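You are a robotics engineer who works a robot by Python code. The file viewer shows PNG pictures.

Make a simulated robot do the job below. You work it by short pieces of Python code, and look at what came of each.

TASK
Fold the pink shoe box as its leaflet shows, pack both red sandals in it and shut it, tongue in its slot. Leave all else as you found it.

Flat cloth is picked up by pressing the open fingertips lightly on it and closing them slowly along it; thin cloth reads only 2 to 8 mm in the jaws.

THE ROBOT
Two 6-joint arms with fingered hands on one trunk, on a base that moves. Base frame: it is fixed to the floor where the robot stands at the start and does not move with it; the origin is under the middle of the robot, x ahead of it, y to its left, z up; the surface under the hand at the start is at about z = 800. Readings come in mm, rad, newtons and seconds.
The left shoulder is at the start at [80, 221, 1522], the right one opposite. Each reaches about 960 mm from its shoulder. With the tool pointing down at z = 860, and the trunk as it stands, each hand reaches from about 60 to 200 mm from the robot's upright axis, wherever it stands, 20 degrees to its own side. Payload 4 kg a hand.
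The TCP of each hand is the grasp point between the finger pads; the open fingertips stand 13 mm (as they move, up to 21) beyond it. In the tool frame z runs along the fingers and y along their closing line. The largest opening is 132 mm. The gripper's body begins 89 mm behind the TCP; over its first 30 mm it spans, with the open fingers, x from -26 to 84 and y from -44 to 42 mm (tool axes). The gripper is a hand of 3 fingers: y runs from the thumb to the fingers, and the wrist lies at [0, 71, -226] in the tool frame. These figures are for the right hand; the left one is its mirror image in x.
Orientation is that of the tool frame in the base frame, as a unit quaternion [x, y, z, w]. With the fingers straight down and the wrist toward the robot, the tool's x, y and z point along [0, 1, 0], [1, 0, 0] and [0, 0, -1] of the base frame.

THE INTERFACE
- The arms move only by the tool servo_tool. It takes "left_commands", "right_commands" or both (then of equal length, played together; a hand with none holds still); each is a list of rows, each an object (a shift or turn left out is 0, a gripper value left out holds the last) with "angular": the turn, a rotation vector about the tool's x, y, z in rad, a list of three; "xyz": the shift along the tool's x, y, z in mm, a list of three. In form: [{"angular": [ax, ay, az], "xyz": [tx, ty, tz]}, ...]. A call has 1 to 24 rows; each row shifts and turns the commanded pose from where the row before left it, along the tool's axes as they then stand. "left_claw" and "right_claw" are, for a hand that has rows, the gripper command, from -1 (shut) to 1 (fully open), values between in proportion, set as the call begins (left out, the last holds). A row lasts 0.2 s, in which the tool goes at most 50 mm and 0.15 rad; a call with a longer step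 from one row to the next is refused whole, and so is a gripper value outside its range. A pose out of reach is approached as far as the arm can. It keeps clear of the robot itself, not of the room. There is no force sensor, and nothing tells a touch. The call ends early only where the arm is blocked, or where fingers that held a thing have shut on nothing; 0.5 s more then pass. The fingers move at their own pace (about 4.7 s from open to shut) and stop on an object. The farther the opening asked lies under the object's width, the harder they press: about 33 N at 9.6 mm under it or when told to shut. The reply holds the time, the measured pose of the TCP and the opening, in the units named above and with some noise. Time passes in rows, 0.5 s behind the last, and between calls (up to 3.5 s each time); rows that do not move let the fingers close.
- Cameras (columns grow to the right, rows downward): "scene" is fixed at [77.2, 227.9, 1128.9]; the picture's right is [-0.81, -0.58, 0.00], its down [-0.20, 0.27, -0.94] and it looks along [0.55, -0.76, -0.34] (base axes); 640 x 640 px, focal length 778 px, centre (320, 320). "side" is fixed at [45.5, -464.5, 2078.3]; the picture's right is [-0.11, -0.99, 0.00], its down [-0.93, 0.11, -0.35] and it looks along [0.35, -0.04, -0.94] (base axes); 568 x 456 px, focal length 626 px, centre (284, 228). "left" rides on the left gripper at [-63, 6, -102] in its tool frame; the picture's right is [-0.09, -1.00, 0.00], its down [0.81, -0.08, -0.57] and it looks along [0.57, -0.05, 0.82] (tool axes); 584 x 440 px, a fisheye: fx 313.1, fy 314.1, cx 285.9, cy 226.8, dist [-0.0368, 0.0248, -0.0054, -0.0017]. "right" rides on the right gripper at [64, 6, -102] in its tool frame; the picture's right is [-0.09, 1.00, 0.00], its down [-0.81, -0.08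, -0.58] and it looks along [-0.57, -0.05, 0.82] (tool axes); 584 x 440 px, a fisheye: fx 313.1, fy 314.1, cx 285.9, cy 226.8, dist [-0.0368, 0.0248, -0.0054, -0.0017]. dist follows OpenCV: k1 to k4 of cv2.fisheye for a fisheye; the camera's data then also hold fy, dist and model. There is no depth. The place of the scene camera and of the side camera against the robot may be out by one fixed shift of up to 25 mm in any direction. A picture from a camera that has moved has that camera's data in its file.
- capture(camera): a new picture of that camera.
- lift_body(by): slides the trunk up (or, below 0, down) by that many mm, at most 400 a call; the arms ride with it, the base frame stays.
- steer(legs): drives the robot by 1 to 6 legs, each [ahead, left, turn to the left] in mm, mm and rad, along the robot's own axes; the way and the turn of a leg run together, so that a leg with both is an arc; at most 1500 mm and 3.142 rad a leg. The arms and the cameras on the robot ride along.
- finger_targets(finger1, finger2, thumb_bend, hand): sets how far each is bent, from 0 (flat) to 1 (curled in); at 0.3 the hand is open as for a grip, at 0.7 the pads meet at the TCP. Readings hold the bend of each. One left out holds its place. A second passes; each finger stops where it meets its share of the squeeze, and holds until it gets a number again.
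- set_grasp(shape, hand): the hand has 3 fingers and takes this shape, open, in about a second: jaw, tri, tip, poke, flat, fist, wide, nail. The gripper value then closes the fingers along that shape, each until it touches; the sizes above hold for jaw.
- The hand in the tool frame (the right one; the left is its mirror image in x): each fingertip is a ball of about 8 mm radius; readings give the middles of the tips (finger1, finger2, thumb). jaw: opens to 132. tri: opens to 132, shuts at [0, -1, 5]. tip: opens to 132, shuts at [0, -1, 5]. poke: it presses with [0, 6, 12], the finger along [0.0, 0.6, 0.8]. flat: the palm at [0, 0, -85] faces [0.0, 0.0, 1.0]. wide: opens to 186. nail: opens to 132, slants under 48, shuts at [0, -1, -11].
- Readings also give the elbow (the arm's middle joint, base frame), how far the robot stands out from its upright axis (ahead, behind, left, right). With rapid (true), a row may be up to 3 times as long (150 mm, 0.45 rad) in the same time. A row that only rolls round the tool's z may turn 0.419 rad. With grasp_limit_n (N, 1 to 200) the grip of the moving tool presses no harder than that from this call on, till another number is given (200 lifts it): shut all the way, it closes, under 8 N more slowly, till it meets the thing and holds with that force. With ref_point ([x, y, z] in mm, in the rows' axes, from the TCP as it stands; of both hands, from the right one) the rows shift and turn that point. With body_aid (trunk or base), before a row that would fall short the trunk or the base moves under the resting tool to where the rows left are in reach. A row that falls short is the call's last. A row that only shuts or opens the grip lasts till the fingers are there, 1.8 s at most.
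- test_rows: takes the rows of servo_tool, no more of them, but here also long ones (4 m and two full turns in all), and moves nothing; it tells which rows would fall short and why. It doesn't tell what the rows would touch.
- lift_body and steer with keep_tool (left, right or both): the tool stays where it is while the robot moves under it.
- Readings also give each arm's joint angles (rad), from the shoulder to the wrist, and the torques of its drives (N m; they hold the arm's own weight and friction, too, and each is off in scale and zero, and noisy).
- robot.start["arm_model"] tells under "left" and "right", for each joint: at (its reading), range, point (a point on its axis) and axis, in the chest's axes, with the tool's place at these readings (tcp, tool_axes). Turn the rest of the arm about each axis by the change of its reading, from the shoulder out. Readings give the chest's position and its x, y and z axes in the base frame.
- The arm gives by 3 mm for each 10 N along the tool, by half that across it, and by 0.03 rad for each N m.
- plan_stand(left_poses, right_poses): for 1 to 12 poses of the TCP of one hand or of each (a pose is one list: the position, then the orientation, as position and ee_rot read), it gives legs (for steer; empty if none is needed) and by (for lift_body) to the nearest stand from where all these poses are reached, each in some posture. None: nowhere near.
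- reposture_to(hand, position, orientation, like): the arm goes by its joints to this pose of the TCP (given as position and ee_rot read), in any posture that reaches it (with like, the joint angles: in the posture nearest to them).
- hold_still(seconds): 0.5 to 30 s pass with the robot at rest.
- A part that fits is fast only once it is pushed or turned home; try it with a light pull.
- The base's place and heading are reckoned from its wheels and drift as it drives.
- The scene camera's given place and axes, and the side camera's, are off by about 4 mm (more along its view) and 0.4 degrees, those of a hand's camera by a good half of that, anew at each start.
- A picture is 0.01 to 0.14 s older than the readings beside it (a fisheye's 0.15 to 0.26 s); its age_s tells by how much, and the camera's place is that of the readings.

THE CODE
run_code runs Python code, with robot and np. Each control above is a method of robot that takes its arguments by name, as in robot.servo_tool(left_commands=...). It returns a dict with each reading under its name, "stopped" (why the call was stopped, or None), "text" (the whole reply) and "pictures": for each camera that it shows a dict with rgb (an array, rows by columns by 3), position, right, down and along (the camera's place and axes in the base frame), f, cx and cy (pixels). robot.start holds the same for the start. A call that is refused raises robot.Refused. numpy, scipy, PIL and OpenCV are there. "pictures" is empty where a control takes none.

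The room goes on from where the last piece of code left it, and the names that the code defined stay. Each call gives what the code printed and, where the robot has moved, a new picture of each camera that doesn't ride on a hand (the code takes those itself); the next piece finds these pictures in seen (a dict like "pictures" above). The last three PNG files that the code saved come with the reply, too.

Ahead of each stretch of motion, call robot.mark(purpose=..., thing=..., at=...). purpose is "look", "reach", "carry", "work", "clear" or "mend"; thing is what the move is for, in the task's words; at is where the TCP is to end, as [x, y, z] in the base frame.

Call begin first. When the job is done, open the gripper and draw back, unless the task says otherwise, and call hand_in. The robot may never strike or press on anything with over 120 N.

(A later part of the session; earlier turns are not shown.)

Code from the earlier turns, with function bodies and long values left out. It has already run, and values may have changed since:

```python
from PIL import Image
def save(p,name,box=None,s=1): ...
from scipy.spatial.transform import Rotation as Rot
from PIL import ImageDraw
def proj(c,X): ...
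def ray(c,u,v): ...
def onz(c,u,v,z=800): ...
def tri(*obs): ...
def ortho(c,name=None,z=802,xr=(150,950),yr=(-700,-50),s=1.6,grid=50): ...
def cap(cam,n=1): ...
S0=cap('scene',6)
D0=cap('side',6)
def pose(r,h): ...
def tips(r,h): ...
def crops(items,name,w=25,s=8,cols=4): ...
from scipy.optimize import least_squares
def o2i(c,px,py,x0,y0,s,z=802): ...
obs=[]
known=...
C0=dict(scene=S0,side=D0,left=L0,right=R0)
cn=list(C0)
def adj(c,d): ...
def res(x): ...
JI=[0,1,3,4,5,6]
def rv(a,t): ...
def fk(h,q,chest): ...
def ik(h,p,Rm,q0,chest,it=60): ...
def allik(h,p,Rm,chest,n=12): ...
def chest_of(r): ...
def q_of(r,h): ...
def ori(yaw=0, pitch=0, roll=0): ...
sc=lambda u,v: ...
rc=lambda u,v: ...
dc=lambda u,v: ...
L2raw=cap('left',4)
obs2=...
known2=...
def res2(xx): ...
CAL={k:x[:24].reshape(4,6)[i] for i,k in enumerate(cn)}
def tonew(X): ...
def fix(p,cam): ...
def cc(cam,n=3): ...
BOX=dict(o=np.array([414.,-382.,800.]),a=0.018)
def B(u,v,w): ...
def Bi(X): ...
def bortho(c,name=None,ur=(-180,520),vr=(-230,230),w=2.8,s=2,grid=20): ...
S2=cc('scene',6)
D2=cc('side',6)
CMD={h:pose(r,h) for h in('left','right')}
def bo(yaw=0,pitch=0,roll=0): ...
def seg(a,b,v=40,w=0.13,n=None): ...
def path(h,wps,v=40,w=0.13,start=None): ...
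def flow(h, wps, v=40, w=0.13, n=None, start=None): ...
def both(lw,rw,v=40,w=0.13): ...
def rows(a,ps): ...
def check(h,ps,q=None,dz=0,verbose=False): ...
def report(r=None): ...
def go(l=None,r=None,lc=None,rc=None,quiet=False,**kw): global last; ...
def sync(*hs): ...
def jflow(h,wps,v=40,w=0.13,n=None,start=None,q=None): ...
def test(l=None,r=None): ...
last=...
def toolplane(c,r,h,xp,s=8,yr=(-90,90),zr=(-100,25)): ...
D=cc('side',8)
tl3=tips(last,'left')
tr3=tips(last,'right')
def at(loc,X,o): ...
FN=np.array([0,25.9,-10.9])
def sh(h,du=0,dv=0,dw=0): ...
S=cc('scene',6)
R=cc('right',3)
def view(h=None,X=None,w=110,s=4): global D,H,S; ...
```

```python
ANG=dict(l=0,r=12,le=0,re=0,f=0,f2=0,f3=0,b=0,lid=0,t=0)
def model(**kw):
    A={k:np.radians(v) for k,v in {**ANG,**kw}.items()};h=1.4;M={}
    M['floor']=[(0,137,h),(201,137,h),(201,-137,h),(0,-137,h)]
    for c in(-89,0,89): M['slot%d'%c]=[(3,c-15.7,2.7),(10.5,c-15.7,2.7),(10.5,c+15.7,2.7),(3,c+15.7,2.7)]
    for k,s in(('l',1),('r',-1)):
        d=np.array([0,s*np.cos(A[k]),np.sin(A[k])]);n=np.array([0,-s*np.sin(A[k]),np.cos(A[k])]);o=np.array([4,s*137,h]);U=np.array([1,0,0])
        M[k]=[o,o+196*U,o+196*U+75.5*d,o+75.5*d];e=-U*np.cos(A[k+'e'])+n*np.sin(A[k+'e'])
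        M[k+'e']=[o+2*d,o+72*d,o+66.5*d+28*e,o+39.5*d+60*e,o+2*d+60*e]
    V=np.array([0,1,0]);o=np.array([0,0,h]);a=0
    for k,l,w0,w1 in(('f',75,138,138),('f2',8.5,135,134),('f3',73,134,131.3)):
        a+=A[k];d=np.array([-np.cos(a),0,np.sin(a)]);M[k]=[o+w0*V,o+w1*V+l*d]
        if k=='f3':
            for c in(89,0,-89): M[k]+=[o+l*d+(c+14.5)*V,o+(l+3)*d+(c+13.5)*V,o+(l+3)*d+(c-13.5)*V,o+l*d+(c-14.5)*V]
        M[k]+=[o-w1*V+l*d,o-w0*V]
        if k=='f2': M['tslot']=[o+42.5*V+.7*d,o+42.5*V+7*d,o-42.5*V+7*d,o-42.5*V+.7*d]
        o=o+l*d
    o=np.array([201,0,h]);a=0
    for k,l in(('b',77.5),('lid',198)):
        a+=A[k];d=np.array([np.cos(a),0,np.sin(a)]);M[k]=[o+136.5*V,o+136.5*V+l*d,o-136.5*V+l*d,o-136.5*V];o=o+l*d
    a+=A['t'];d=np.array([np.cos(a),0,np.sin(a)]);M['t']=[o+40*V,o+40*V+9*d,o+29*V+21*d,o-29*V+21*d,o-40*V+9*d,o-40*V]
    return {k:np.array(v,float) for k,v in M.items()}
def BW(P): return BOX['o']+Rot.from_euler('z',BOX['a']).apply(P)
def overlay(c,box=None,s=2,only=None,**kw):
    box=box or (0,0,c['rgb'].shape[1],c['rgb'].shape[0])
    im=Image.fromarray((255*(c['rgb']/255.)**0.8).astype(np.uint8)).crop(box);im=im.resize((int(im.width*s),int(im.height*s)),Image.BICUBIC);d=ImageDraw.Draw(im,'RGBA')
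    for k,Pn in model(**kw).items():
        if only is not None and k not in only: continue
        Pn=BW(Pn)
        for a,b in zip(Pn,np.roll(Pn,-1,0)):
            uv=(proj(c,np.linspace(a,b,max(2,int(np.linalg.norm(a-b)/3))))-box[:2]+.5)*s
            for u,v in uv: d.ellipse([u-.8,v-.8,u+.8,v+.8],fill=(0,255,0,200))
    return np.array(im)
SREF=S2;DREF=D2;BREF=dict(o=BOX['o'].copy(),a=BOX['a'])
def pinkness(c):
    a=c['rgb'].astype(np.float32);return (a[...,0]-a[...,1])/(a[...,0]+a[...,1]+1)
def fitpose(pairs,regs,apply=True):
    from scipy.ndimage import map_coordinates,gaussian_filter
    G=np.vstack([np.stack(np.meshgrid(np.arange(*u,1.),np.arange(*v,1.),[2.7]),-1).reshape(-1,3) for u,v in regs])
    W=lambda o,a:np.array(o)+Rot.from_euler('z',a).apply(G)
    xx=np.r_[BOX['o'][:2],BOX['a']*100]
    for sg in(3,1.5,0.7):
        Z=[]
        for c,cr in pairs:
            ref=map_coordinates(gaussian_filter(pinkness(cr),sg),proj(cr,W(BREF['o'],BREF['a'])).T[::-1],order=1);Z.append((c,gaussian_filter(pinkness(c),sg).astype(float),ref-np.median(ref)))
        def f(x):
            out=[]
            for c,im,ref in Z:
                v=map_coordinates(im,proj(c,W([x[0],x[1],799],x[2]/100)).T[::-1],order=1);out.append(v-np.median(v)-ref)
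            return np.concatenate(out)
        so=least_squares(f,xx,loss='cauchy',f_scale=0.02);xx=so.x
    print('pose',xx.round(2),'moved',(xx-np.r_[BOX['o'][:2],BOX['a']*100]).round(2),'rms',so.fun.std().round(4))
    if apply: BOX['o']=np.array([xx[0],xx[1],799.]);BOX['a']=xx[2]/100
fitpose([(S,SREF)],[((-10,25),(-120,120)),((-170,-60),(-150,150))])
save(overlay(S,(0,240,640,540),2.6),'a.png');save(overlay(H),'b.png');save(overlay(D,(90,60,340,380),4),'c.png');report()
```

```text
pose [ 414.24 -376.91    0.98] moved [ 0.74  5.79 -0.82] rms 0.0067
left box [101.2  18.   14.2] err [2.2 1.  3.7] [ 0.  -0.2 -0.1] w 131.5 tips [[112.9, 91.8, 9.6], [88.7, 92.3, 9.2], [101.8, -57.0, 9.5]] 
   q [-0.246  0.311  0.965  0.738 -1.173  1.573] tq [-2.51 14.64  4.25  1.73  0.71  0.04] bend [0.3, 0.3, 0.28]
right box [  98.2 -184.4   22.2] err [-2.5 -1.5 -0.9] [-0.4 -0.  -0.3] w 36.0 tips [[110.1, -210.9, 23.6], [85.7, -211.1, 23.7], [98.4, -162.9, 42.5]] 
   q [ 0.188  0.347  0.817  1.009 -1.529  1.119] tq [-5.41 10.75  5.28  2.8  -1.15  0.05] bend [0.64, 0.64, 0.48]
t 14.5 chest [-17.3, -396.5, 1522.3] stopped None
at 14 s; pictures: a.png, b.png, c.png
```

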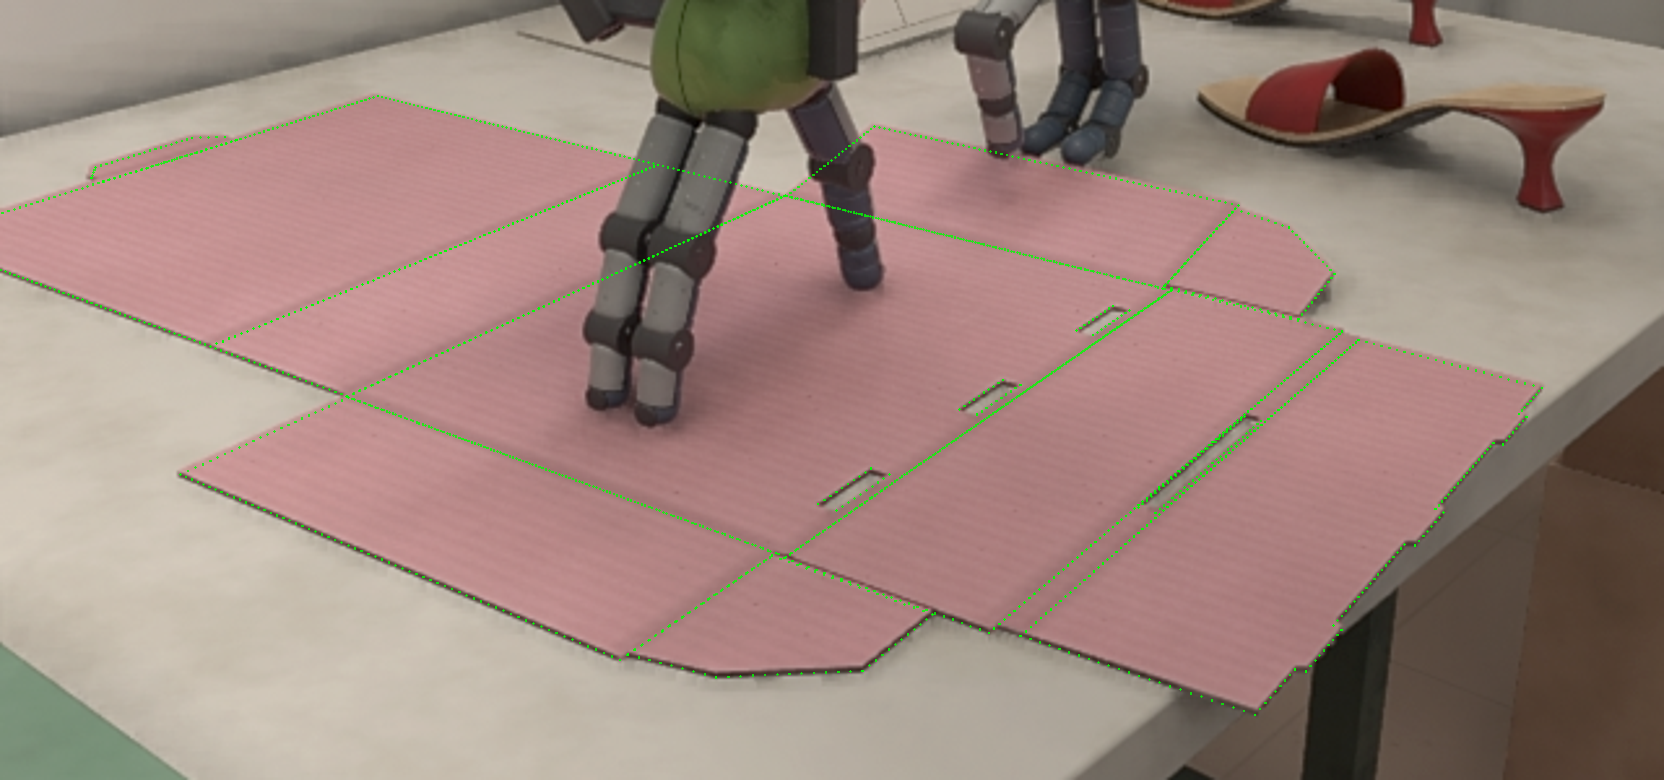

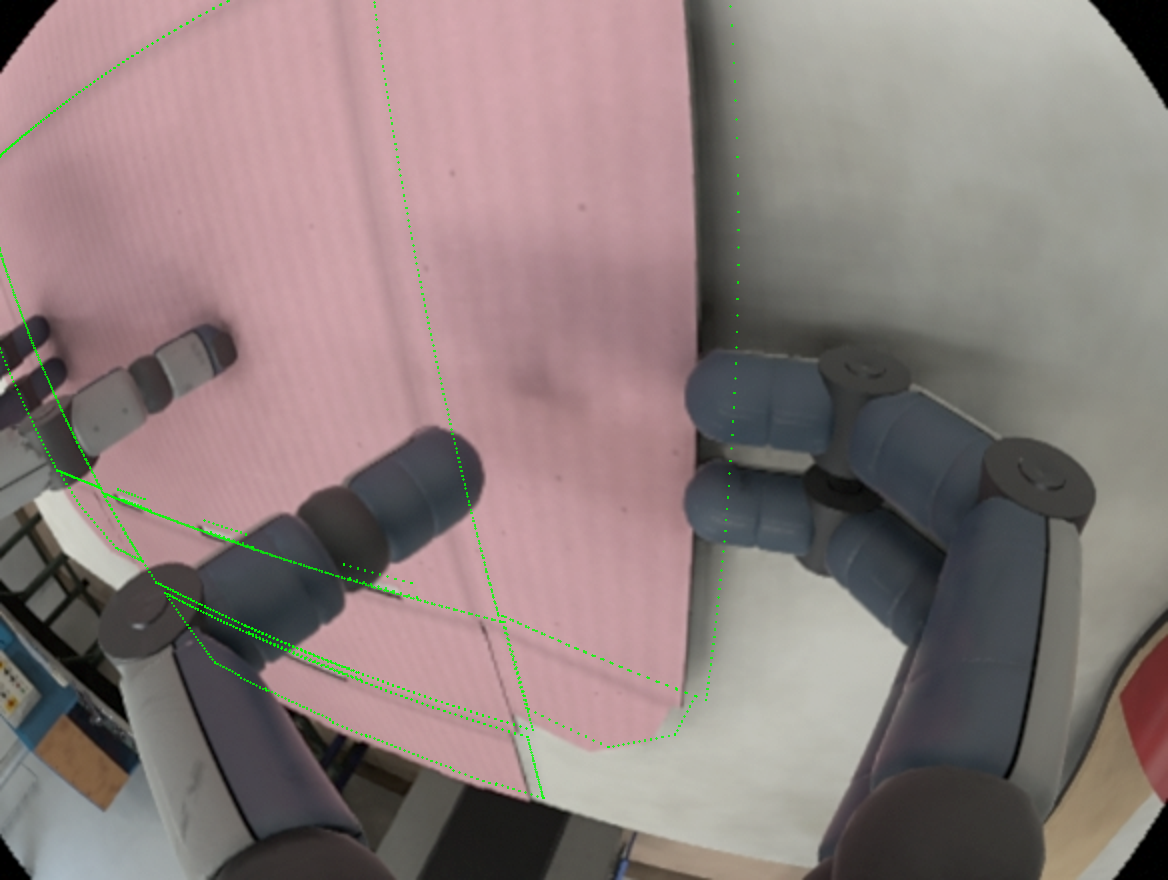

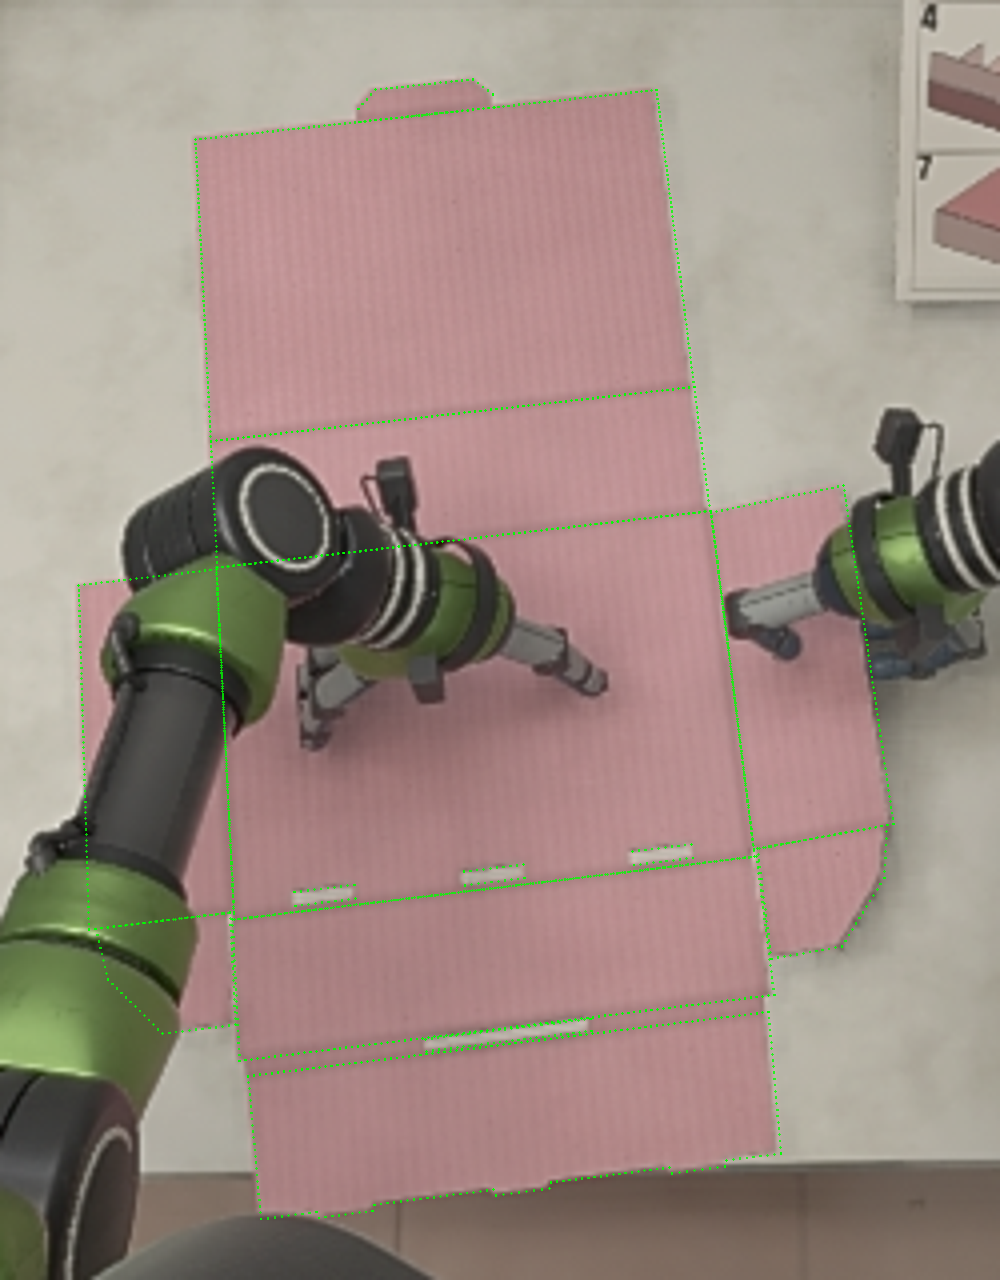

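```python
def wallpt(s,th,rad=75.5,off=0):
    t=np.radians(th);return np.array([0,s*(137+rad*np.cos(t)+off*np.sin(t)),1.4+rad*np.sin(t)-off*np.cos(t)])
def notch(th,pre=2): return at(FN,B(*(wallpt(-1,th,75.5-pre)+[100,-2.8,7])),bo(-90,20))
pr=[notch(th,2+max(0,th-85)/27*3) for th in np.linspace(18,112,16)]
check('right',pr)
robot.mark(purpose='work',thing='pink shoe box, right side wall',at=pr[-1][0].tolist())
go(r=pr);view('right')
ANG['r']=110
save(overlay(S,(150,150,640,500),3,only=['floor','r','re']),'b.png')
```

```text
right 16 bad [] 
  min [-0.02  0.25  0.81  1.02 -1.57  1.13] max [ 0.18  0.36  1.13  1.06 -1.45  1.39] end [-0.02  0.26  1.09  1.06 -1.45  1.39] step [0.02 0.02 0.05 0.   0.02 0.03]
left box [101.9  17.   14.6] err [2.9 0.  4.1] [ 0.1 -0.1 -0. ] w 131.1 tips [[113.4, 90.8, 10.2], [89.2, 91.3, 9.8], [102.0, -58.0, 10.1]] 
   q [-0.251  0.312  0.963  0.735 -1.169  1.578] tq [ 0.27 13.49  4.22  0.08  0.4  -0.06] bend [0.3, 0.3, 0.3]
right box [ 95.6 -83.2  72.2] err [-4.5  2.1 -0.2] [-0.3  0.1 -0.3] w 36.6 tips [[107.8, -111.4, 74.1], [83.3, -111.3, 73.5], [96.0, -61.8, 92.5]] 
   q [-0.028  0.229  1.147  1.052 -1.452  1.412] tq [ 0.42 10.99  7.3   0.88  0.01  0.05] bend [0.64, 0.64, 0.48]
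t 18.3 chest [-17.0, -393.9, 1521.3] stopped None
at 18 s; pictures: scene, side, a.png, b.png
```

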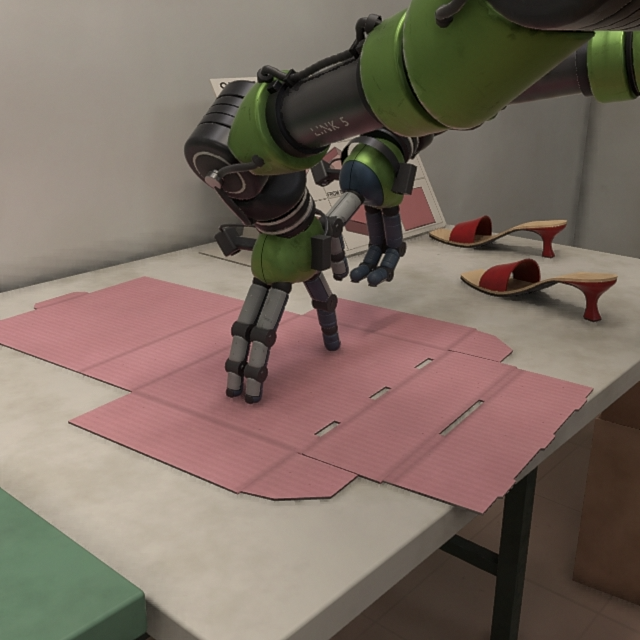

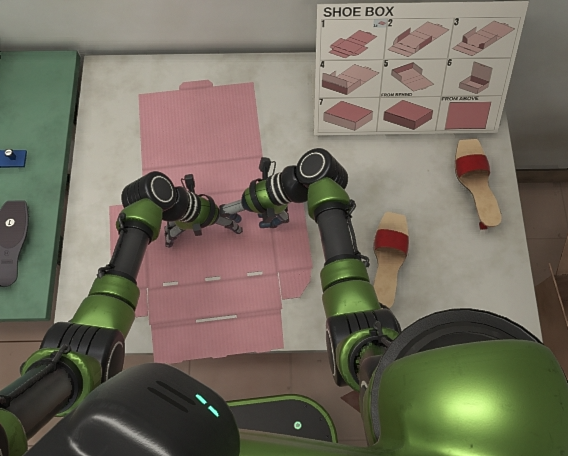

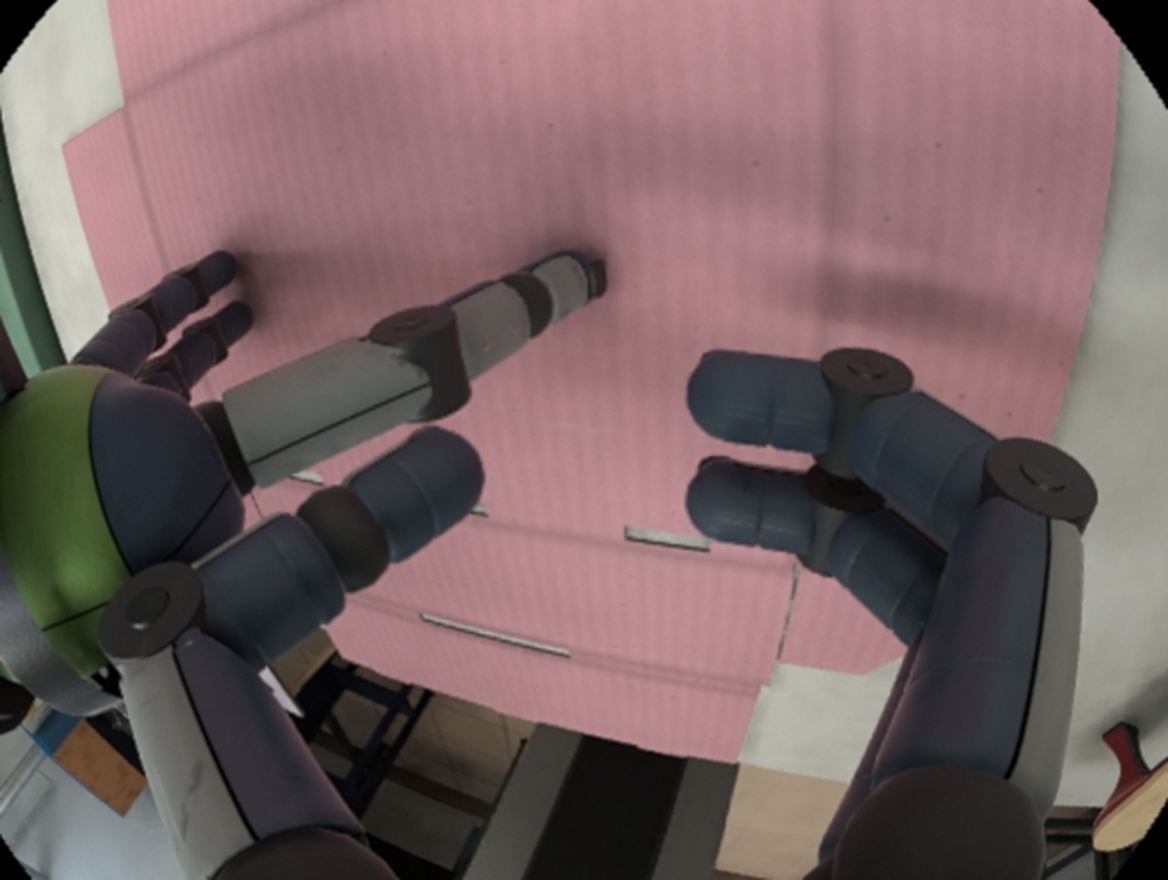

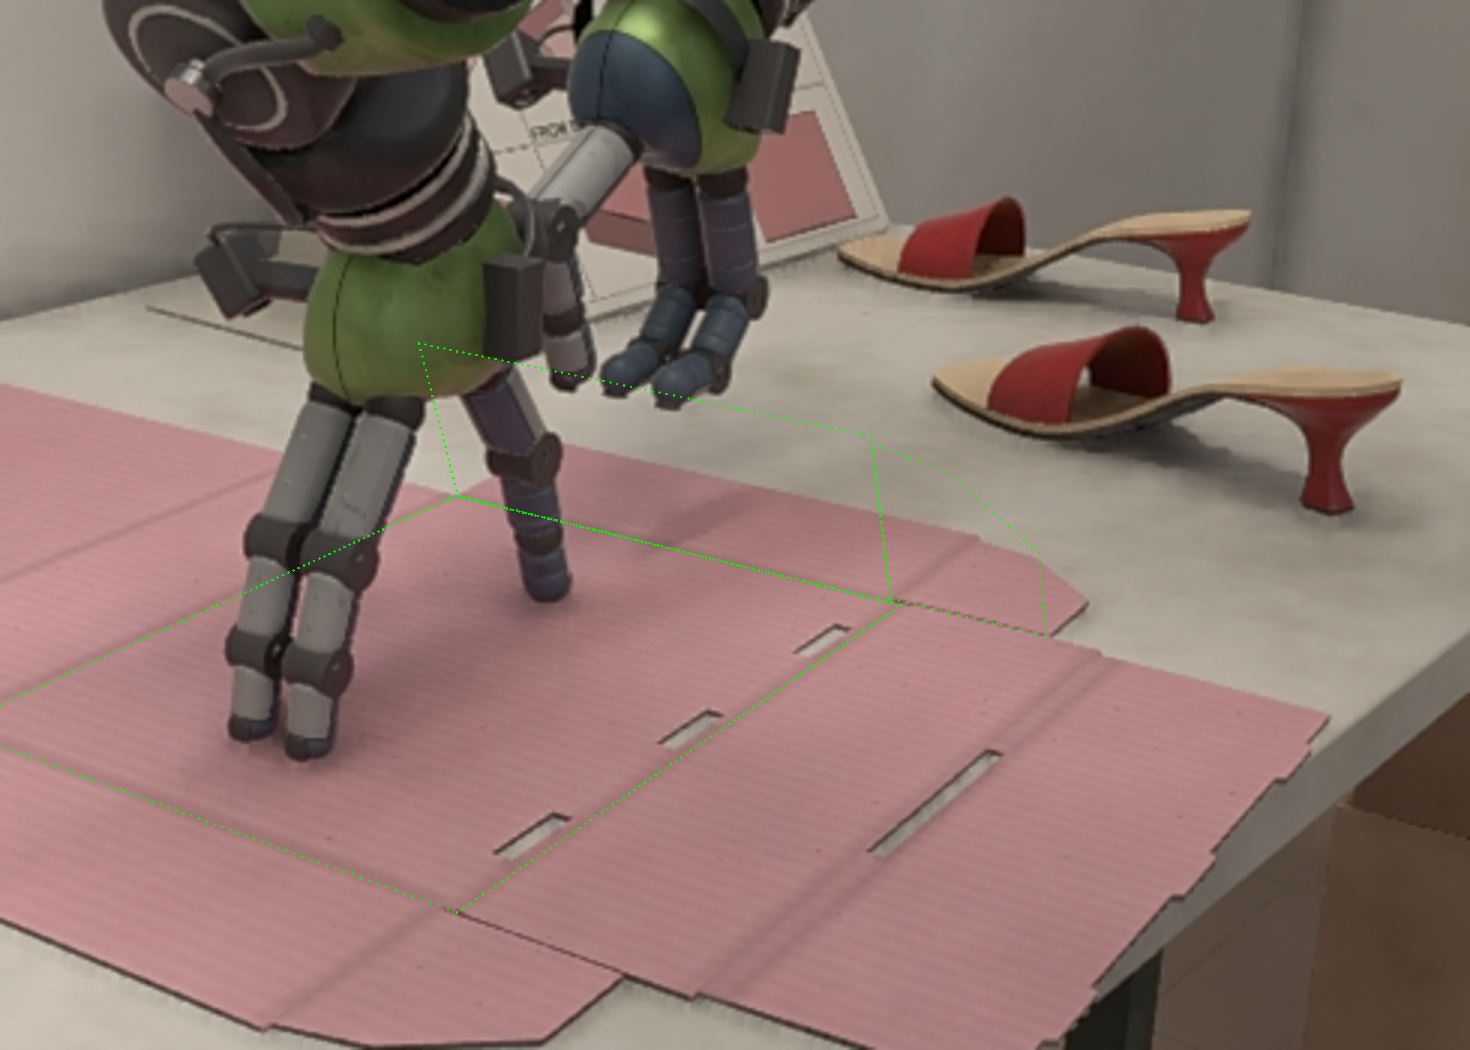

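```python
ANG['r']=0
fitpose([(S,SREF)],[((-10,25),(-120,120)),((-170,-60),(-150,150))])
def handoff(c,pts,s=2):
    def f(d):
        k=dict(c);k['position']=c['position']+d;return np.concatenate([proj(k,B(*X))-(np.array(uv)/s-.5) for X,uv in pts])
    so=least_squares(f,np.zeros(3));print('true - reading',so.x.round(1),'res',so.fun.round(1));return so.x
handoff(H,[((200,137,2.7),(123,105)),((200,212.5,2.7),(63,146)),((10.5,-73.3,2.7),(625,527)),((10.5,-104.7,2.7),(709,538)),((-56,-140,2.7),(779,662)),((-156.5,-131.3,2.7),(738,762))])
save(overlay(H),'a.png');L=cc('left',2);save(overlay(L),'b.png')
def force(h,t,t0,q=None):
    P_,R_,pts,axs=fk(h,q_of(last,h) if q is None else q,chest_of(last));J=np.cross(axs,P_-pts);W=np.array([1,.7,1,2,2,2])
    return -np.linalg.lstsq(J*W[:,None],(np.array(t)-t0)*W,rcond=None)[0].round(1)
def tq(h): return np.array(last[h+'_joint torques'])[JI]
print(force('left',[-2.51,14.64,4.25,1.73,0.71,0.04],[0.05,17.33,7.26,0.4,0.51,-0.07]))
print(force('right',[-5.41,10.75,5.28,2.8,-1.15,0.05],[0.1,13.3,5.9,0.6,-0.36,0.14],[0.188,0.347,0.817,1.009,-1.529,1.119]))
for o in [bo(-90,20),bo(-102,20,12),bo(-102,20,-12)]: print(o.apply([[12,26,-11],[-12,26,-11],[0,-27,-12]]).round(1).tolist())
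```

```text
pose [ 414.15 -376.49    0.78] moved [-0.09  0.42 -0.2 ] rms 0.007
true - reading [ 0.3 -6.   0. ] res [ 1.5 -0.2  0.  -1.1 -0.3 -0.5 -0.3  0.3  0.4  0.7 -1.1  1. ]
[-0.  0.  0.]
[-0. -0.  0.]
[[12.2, -28.1, 1.4], [-11.8, -28.3, 1.4], [-0.2, 21.3, 20.5]]
[[3.5, -30.3, 3.6], [-19.2, -23.9, -1.1], [1.8, 21.4, 20.3]]
[[8.3, -29.5, -1.1], [-15.1, -26.5, 3.6], [6.7, 20.4, 20.3]]
at 18 s; pictures: a.png, b.png
```

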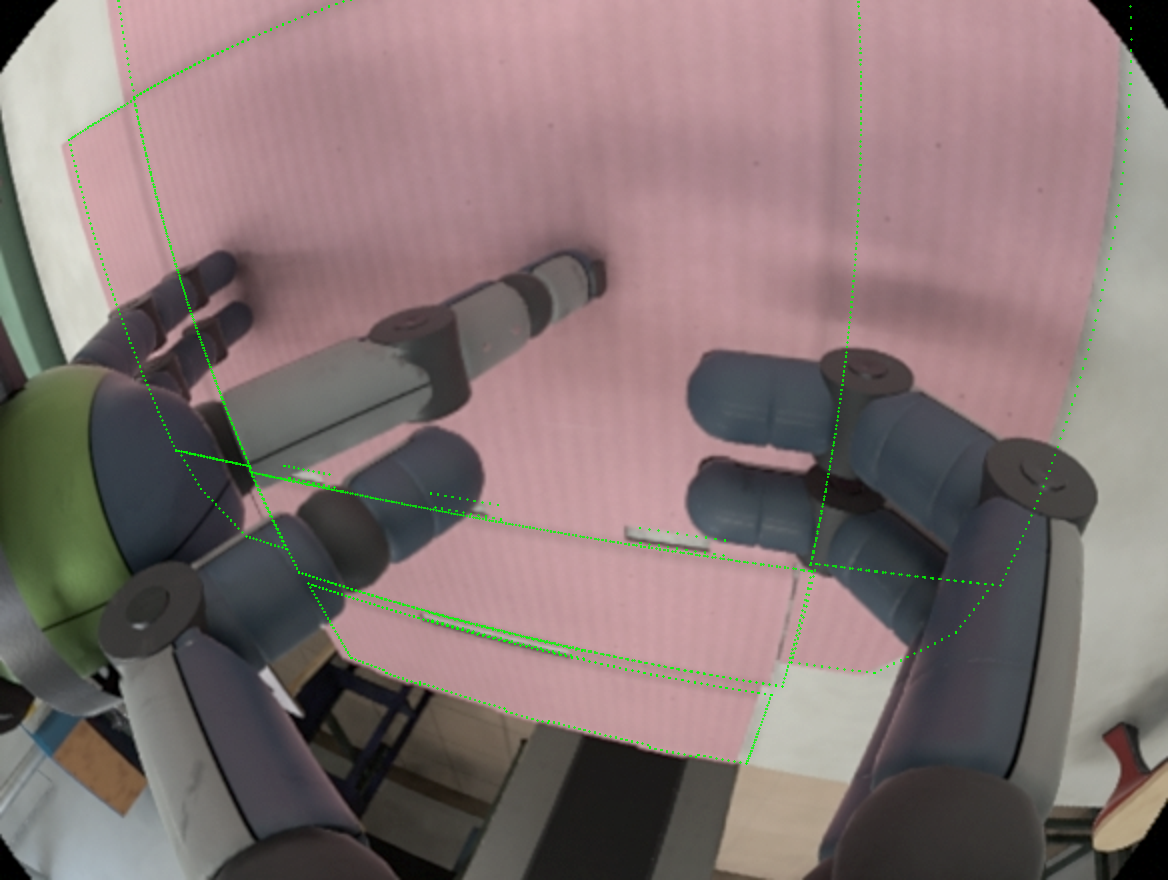

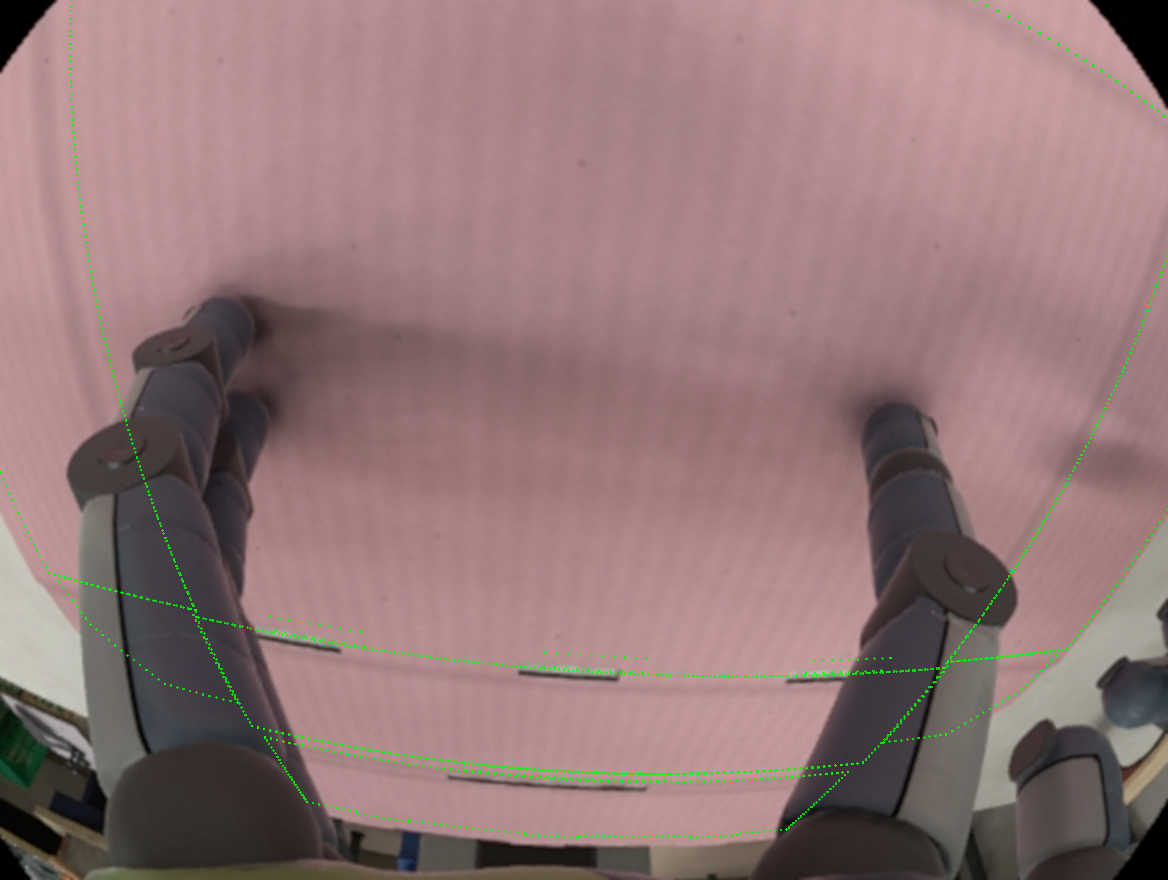

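```python
Hraw=cap('right',3);Lraw=cap('left',3)
oH=[((200,137,2.7),(123,105)),((200,212.5,2.7),(63,146)),((10.5,-73.3,2.7),(625,527)),((10.5,-104.7,2.7),(709,538)),((-56,-140,2.7),(779,662)),((-156.5,-131.3,2.7),(738,762))]
oL=[((3,15.7,2.7),(519,675)),((3,-15.7,2.7),(617,681)),((3,73.3,2.7),(341,652)),((3,-73.3,2.7),(786,683)),((-82,42.5,2.7),(448,777)),((-82,-42.5,2.7),(644,789))]
MP=dict(fl=(-156.5,131.3),fr=(-156.5,-131.3),lbi=(200,137),lbo=(200,212.5),lc1=(-24,203.5),lc2=(-56,176.5),lfo=(4,212.5),lidl=(476.5,136),lidr=(476.5,-136),rbi=(200,-137),rbo=(200,-212.5),rc2=(-56,-176.5),rei=(-56,-140),rfo=(4,-212.5))
known3=known2+[('scene',tl3[0],(239.3,374.4)),('scene',tl3[2],(337.05,329.85)),('scene',tr3[1],(424.8,276.6)),('scene',tr3[0],(408.6,273.4))]
dP=np.r_[BOX['o']-BREF['o'],BOX['a']-BREF['a']]
def res3(x,show=False):
    D_=x[:24].reshape(4,6);p0=x[24:28];p1=p0+dP+np.r_[x[28:30],0,x[30]];W=lambda p,X:p[:3]+Rot.from_euler('z',p[3]).apply(X)
    C={k:adj(C0[k],D_[i]) for i,k in enumerate(cn)};g=[]
    g.append([(proj(C[k],W(p0,[*MP[n],2.7]))-uv)/0.7 for k,n,uv in obs if k in('scene','side')])
    g.append([(proj(C[k],X)-uv)/(1.5 if i<6 else .6) for i,(k,X,uv) in enumerate(known3)])
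    g.append([(proj(C[k],X)-uv)/1.5 for k,X,uv in known if k in('left','right')])
    g.append([(proj(adj(Hraw,D_[3]),W(p1,X))-(np.array(uv)/2-.5)) for X,uv in oH])
    g.append([(proj(adj(Lraw,D_[2]),W(p1,X))-(np.array(uv)/2-.5)) for X,uv in oL])
    g.append([(proj(adj(L2raw,D_[2]),W(p0,[*MP[n],2.7])+x[31:34])-uv) for n,uv in obs2])
    g.append([D_[0,:3]/15,D_[1,:3]/15,D_[0,3:]/.007,D_[1,3:]/.007,D_[2,:3]/2,D_[3,:3]/2,D_[2,3:]/.004,D_[3,3:]/.004,x[28:31]/[.5,.5,.002],x[31:34]/2])
    if show:
        for a in g: print(np.concatenate(a).round(1))
    return np.concatenate([np.concatenate(a) for a in g])
so=least_squares(res3,np.r_[np.concatenate([CAL[k] for k in cn]),BREF['o'],BREF['a'],np.zeros(6)],x_scale='jac');res3(so.x,True)
print(so.cost,so.x[:24].reshape(4,6),so.x[24:])
CAL={k:so.x[:24].reshape(4,6)[i] for i,k in enumerate(cn)}
def fix(p,cam): return adj(p,CAL[cam])
SREF={**adj(S0,CAL['scene']),'rgb':SREF['rgb']};DREF={**adj(D0,CAL['side']),'rgb':DREF['rgb']}
BREF=dict(o=np.r_[so.x[24:26],799.],a=so.x[27]);BOX['o']=BREF['o']+dP[:3];BOX['a']=BREF['a']+dP[3]
def force(h,t,t0,q=None):
    P_,R_,pts,axs=fk(h,q_of(last,h) if q is None else q,chest_of(last));J=np.cross(axs,P_-pts)/1000;W=np.array([1,.7,1,2,2,2])
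    return -np.linalg.lstsq(J*W[:,None],(np.array(t)-t0)*W,rcond=None)[0].round(1)
print(force('left',[-2.51,14.64,4.25,1.73,0.71,0.04],[0.05,17.33,7.26,0.4,0.51,-0.07]))
print(force('right',[-5.41,10.75,5.28,2.8,-1.15,0.05],[0.1,13.3,5.9,0.6,-0.36,0.14],[0.188,0.347,0.817,1.009,-1.529,1.119]))
```

```text
[-0.4  0.4  1.  -0.1 -0.7 -0.1  0.3 -0.6 -0.4 -0.7 -0.6  0.   0.2  0.5 -1.1 -0.2 -0.5  0.6  1.3  0.5  0.1  0.3 -0.2 -0.1 -0.3  0.  -0.3 -0.8 -0.2  0.  -0.5
  0.5 -0.2 -0.4 -0.2  0.2  0.7  0.1  0.6  0.6  0.1  0.2  0.4  0.3]
[-0.2  0.4  0.1  0.3 -0.3  0.6 -0.6  0.4  0.5 -0.6 -0.9 -0.8  0.7 -0.8  0.8 -0.5  0.6 -0.  -0.3  0.1]
[-1.5  0.4 -0.7  0.2 -0.3 -0.9  0.2 -1.4]
[ 0.7  0.8 -0.7 -0.1  0.   0.2 -0.   1.1  0.6  0.7 -0.9  0.2]
[ 0.1 -0.6  0.9 -0.3  0.2 -0.1 -0.  -0.3 -0.5 -0.   1.5  0.1]
[-0.1 -0.3  0.3  0.5 -0.1  0.4 -0.3  0.4  0.7 -0.1  0.1 -0.5 -0.7  1. ]
[ 0.7  0.2  0.6  0.9  0.   0.  -0.4  0.9 -0.9 -0.9  0.1 -0.1  0.4  0.6  0.3 -0.9 -0.6 -0.2 -0.3  0.6 -1.7 -1.5 -0.2  0.6  0.4  1.5  0.1  0.2 -2.4 -0.8]
27.553091058081325 [[10.18   3.506  9.581 -0.003  0.006 -0.006]
 [14.195  0.15   0.344 -0.006  0.001 -0.001]
 [ 0.843  1.128  0.549 -0.001  0.003 -0.007]
 [-1.871 -1.143 -0.374 -0.006 -0.001  0.002]] [ 410.911 -377.834  800.427    0.019    0.212    0.755    0.       0.464   -4.744   -1.588]
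[-0.8  7.6 10. ]
[ -0.5 -12.7   1.1]
at 18 s; pictures: none, as the robot has not moved
```

```python
import inspect
BOX['o'][2]=800;BREF['o'][2]=800
def fitpose(pairs,regs,apply=True):
    from scipy.ndimage import map_coordinates,gaussian_filter
    G=np.vstack([np.stack(np.meshgrid(np.arange(*u,1.),np.arange(*v,1.),[3.]),-1).reshape(-1,3) for u,v in regs])
    W=lambda o,a:np.array(o)+Rot.from_euler('z',a).apply(G)
    xx=np.r_[BOX['o'][:2],BOX['a']*100]
    for sg in(3,1.5,0.7):
        Z=[]
        for c,cr in pairs:
            ref=map_coordinates(gaussian_filter(pinkness(cr),sg),proj(cr,W(BREF['o'],BREF['a'])).T[::-1],order=1);Z.append((c,gaussian_filter(pinkness(c),sg).astype(float),ref-np.median(ref)))
        def f(x):
            out=[]
            for c,im,ref in Z:
                v=map_coordinates(im,proj(c,W([x[0],x[1],800],x[2]/100)).T[::-1],order=1);out.append(v-np.median(v)-ref)
            return np.concatenate(out)
        so=least_squares(f,xx,loss='cauchy',f_scale=0.02);xx=so.x
    print('pose',xx.round(2),'moved',(xx-np.r_[BOX['o'][:2],BOX['a']*100]).round(2),'rms',so.fun.std().round(4))
    if apply: BOX['o']=np.array([xx[0],xx[1],800.]);BOX['a']=xx[2]/100
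sync('right');F2=np.array([-11.9,25.6,-11]);oR=bo(-97,20,12)
robot.mark(purpose='mend',thing='pink shoe box, right side wall',at=at(F2,B(88,-226,10),oR)[0].tolist())
go([sh('left',0,0,-3)],flow('right',[at(F2,B(88,-205,40),oR),at(F2,B(88,-226,11),oR)],v=25))
T0=tq('right')
e=pose(last,'right')[0]-CMD['right'][0];sync('right')
go(r=path('right',[at(F2,B(88,-223,8.7),oR),at(F2,B(88,-215.5,8.7),oR)],v=3))
print('F',force('right',tq('right'),T0),last['right_fingertips'])
view('right',B(100,-200,10),w=55,s=8);fitpose([(S,SREF)],[((-10,25),(-120,120)),((-170,-60),(-150,150))])
```

```text
left box [104.6  11.7  13.3] err [ 3.  -0.1  6.8] [ 0.  -0.2 -0. ] w 131.7 tips [[116.1, 85.5, 8.7], [91.9, 86.0, 8.3], [104.8, -63.3, 8.9]] 
   q [-0.25   0.318  0.951  0.738 -1.166  1.573] tq [-0.07  8.74  0.9  -0.94  0.69  0.  ] bend [0.3, 0.3, 0.27]
right box [ 108.7 -202.1    8.2] err [ 3.6 -1.1 -3.8] [ 0.  -0.3  0.1] w 36.4 tips [[114.9, -232.0, 12.2], [91.4, -226.2, 7.8], [109.0, -180.6, 28.4]] 
   q [ 0.23   0.19   0.981  1.122 -1.326  1.012] tq [0.1  9.31 4.92 0.29 0.11 0.17] bend [0.64, 0.65, 0.48]
t 20.1 chest [-18.4, -393.7, 1521.7] stopped None
left box [104.6  11.4  13.1] err [ 3.  -0.4  6.6] [ 0.3 -0.1 -0. ] w 130.7 tips [[116.1, 85.3, 9.0], [91.9, 85.7, 8.6], [104.7, -63.6, 8.3]] 
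   q [-0.251  0.316  0.955  0.733 -1.166  1.576] tq [-0.38  8.81  1.84 -0.17  0.64 -0.12] bend [0.3, 0.3, 0.31]
right box [ 103.4 -190.3   12.7] err [-1.7  0.2  3. ] [0.4 0.1 0.1] w 37.4 tips [[109.7, -220.2, 16.5], [86.6, -217.8, 10.0], [103.8, -168.9, 33.1]] 
   q [ 0.208  0.168  1.023  1.126 -1.321  1.044] tq [-1.36  8.41  5.54  1.18 -0.52  0.19] bend [0.64, 0.61, 0.48]
t 21.7 chest [-19.6, -394.5, 1522.0] stopped None
F [ 1.2 -3.3 -2.8] [[12.4, 25.8, -11.3], [-11.5, 28.4, -10.3], [0.3, -27.0, -11.9]]
pose [ 411.57 -371.57    0.89] moved [0.01 0.05 0.02] rms 0.0069
at 22 s; pictures: scene, side, a.png, b.png
```

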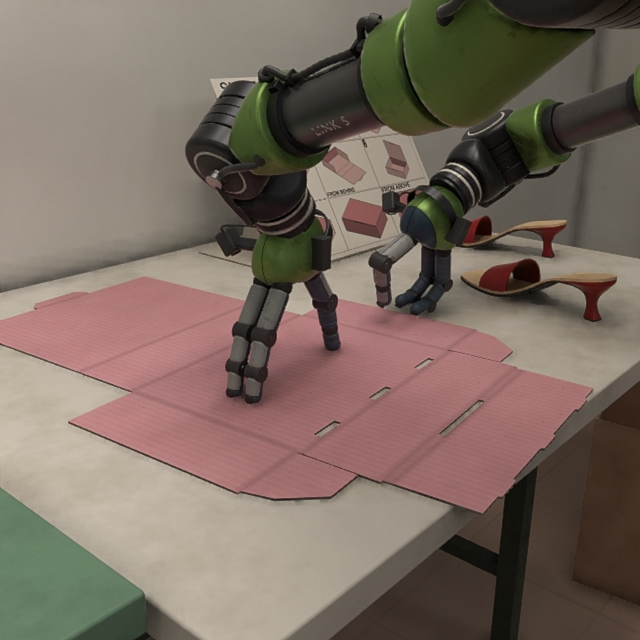

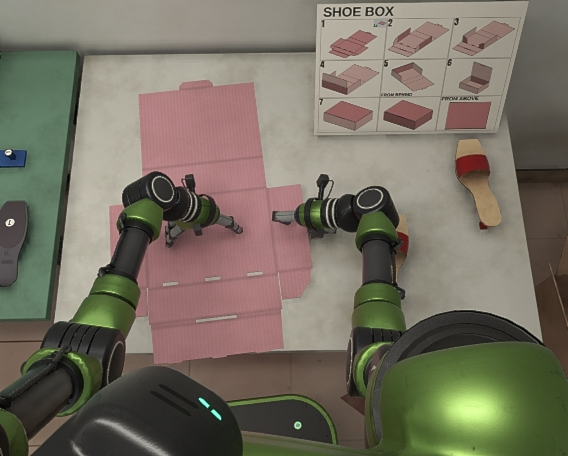

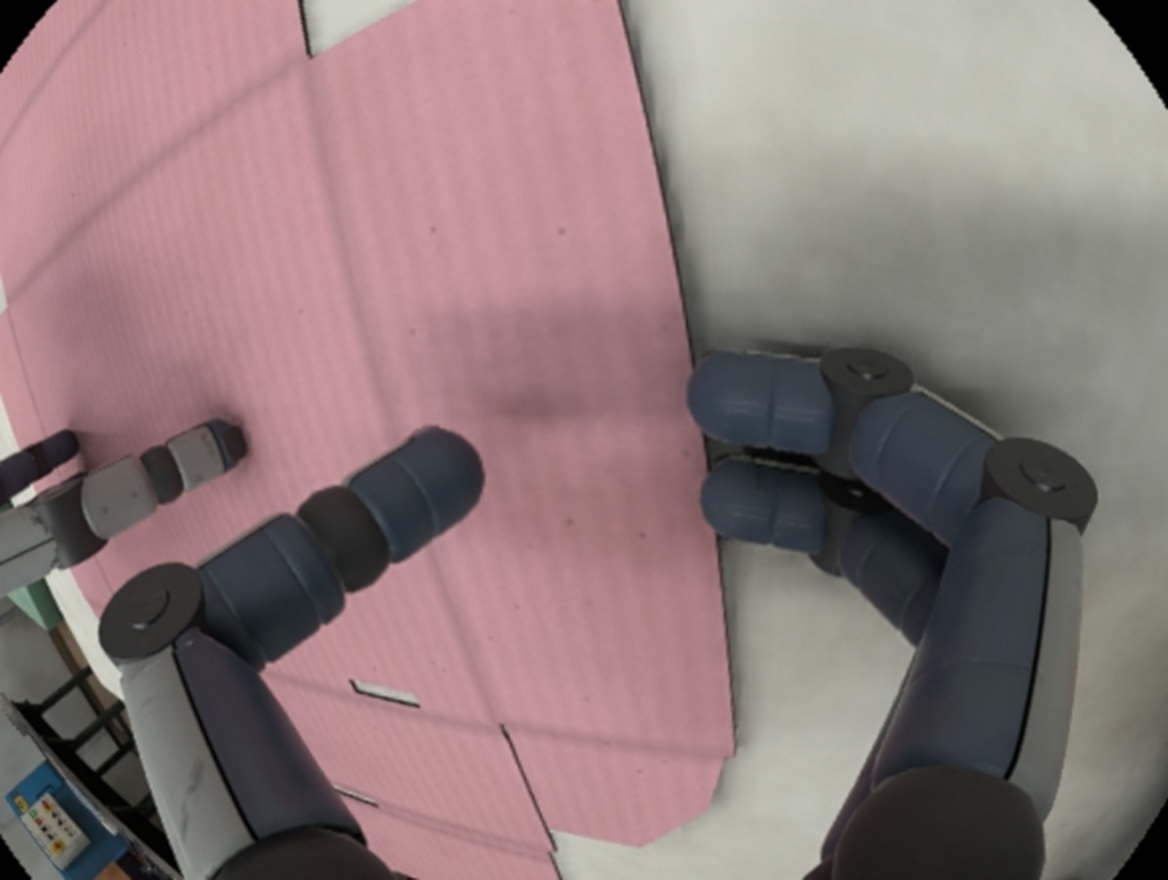

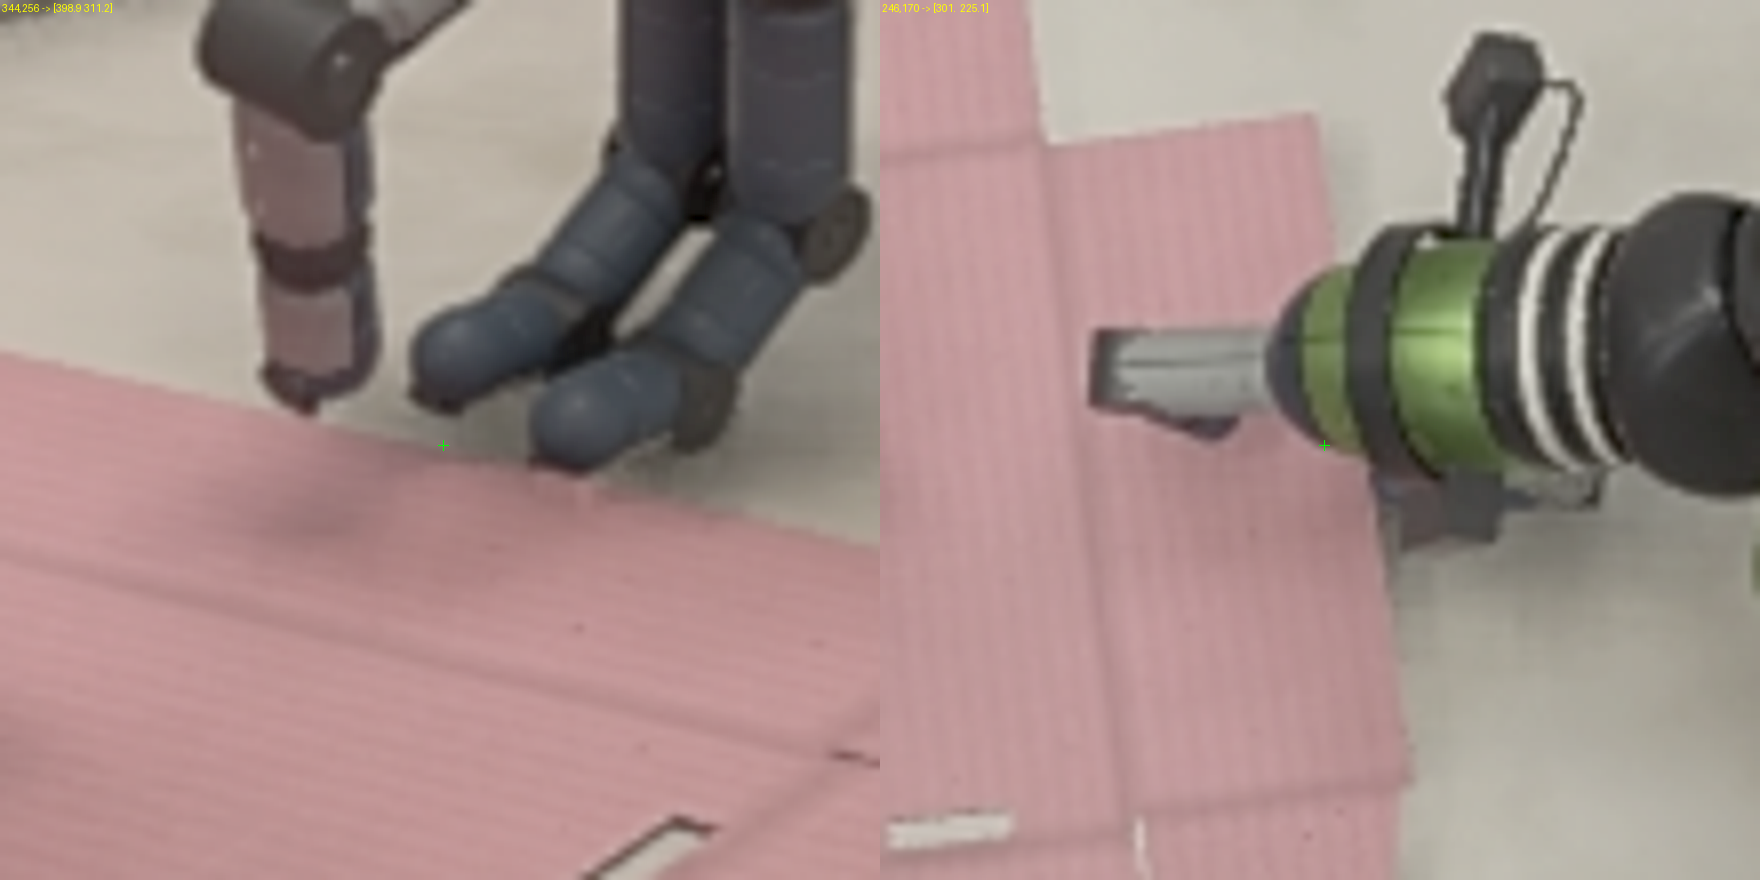

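```python
oR=bo(-104,20,14)
def nl(th,dv=0): return at(F2,B(*(wallpt(-1,th)+[88,dv,6.6])),oR)
robot.mark(purpose='work',thing='pink shoe box, right side wall',at=nl(16)[0].tolist())
go(r=path('right',[nl(0)],w=.07)+[nl(t,0.5) for t in(3,7,11,15.5)])
print('F',force('right',tq('right'),T0),last['right_fingertips'])
view('right',B(100,-200,20),w=55,s=8);fitpose([(S,SREF)],[((-10,25),(-120,120)),((-170,-60),(-150,150))])
```

```text
left box [105.   11.8  13.3] err [3.4 0.1 6.8] [ 0.2 -0.2 -0. ] w 131.7 tips [[116.5, 85.7, 9.0], [93.0, 85.8, 8.3], [105.1, -63.1, 8.6]] 
   q [-0.248  0.316  0.953  0.737 -1.166  1.571] tq [-1.51  8.27  2.29  0.7   0.31 -0.05] bend [0.3, 0.29, 0.3]
right box [ 106.7 -190.    34.3] err [-1.5 -3.2  4.7] [-0.   0.   0.2] w 37.2 tips [[108.9, -220.4, 38.6], [85.1, -214.9, 31.9], [109.3, -168.6, 54.4]] 
   q [ 0.183  0.068  1.213  1.134 -1.21   1.169] tq [-4.8   7.27  5.72  2.64 -1.19  0.42] bend [0.64, 0.62, 0.48]
t 23.6 chest [-19.0, -395.8, 1521.1] stopped None
F [  1.  -10.9  -3.5] [[12.4, 25.8, -11.3], [-12.7, 28.4, -11.2], [0.3, -27.0, -11.9]]
pose [ 411.97 -370.21    1.06] moved [0.4  1.36 0.17] rms 0.0075
at 24 s; pictures: scene, side, a.png, b.png
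```

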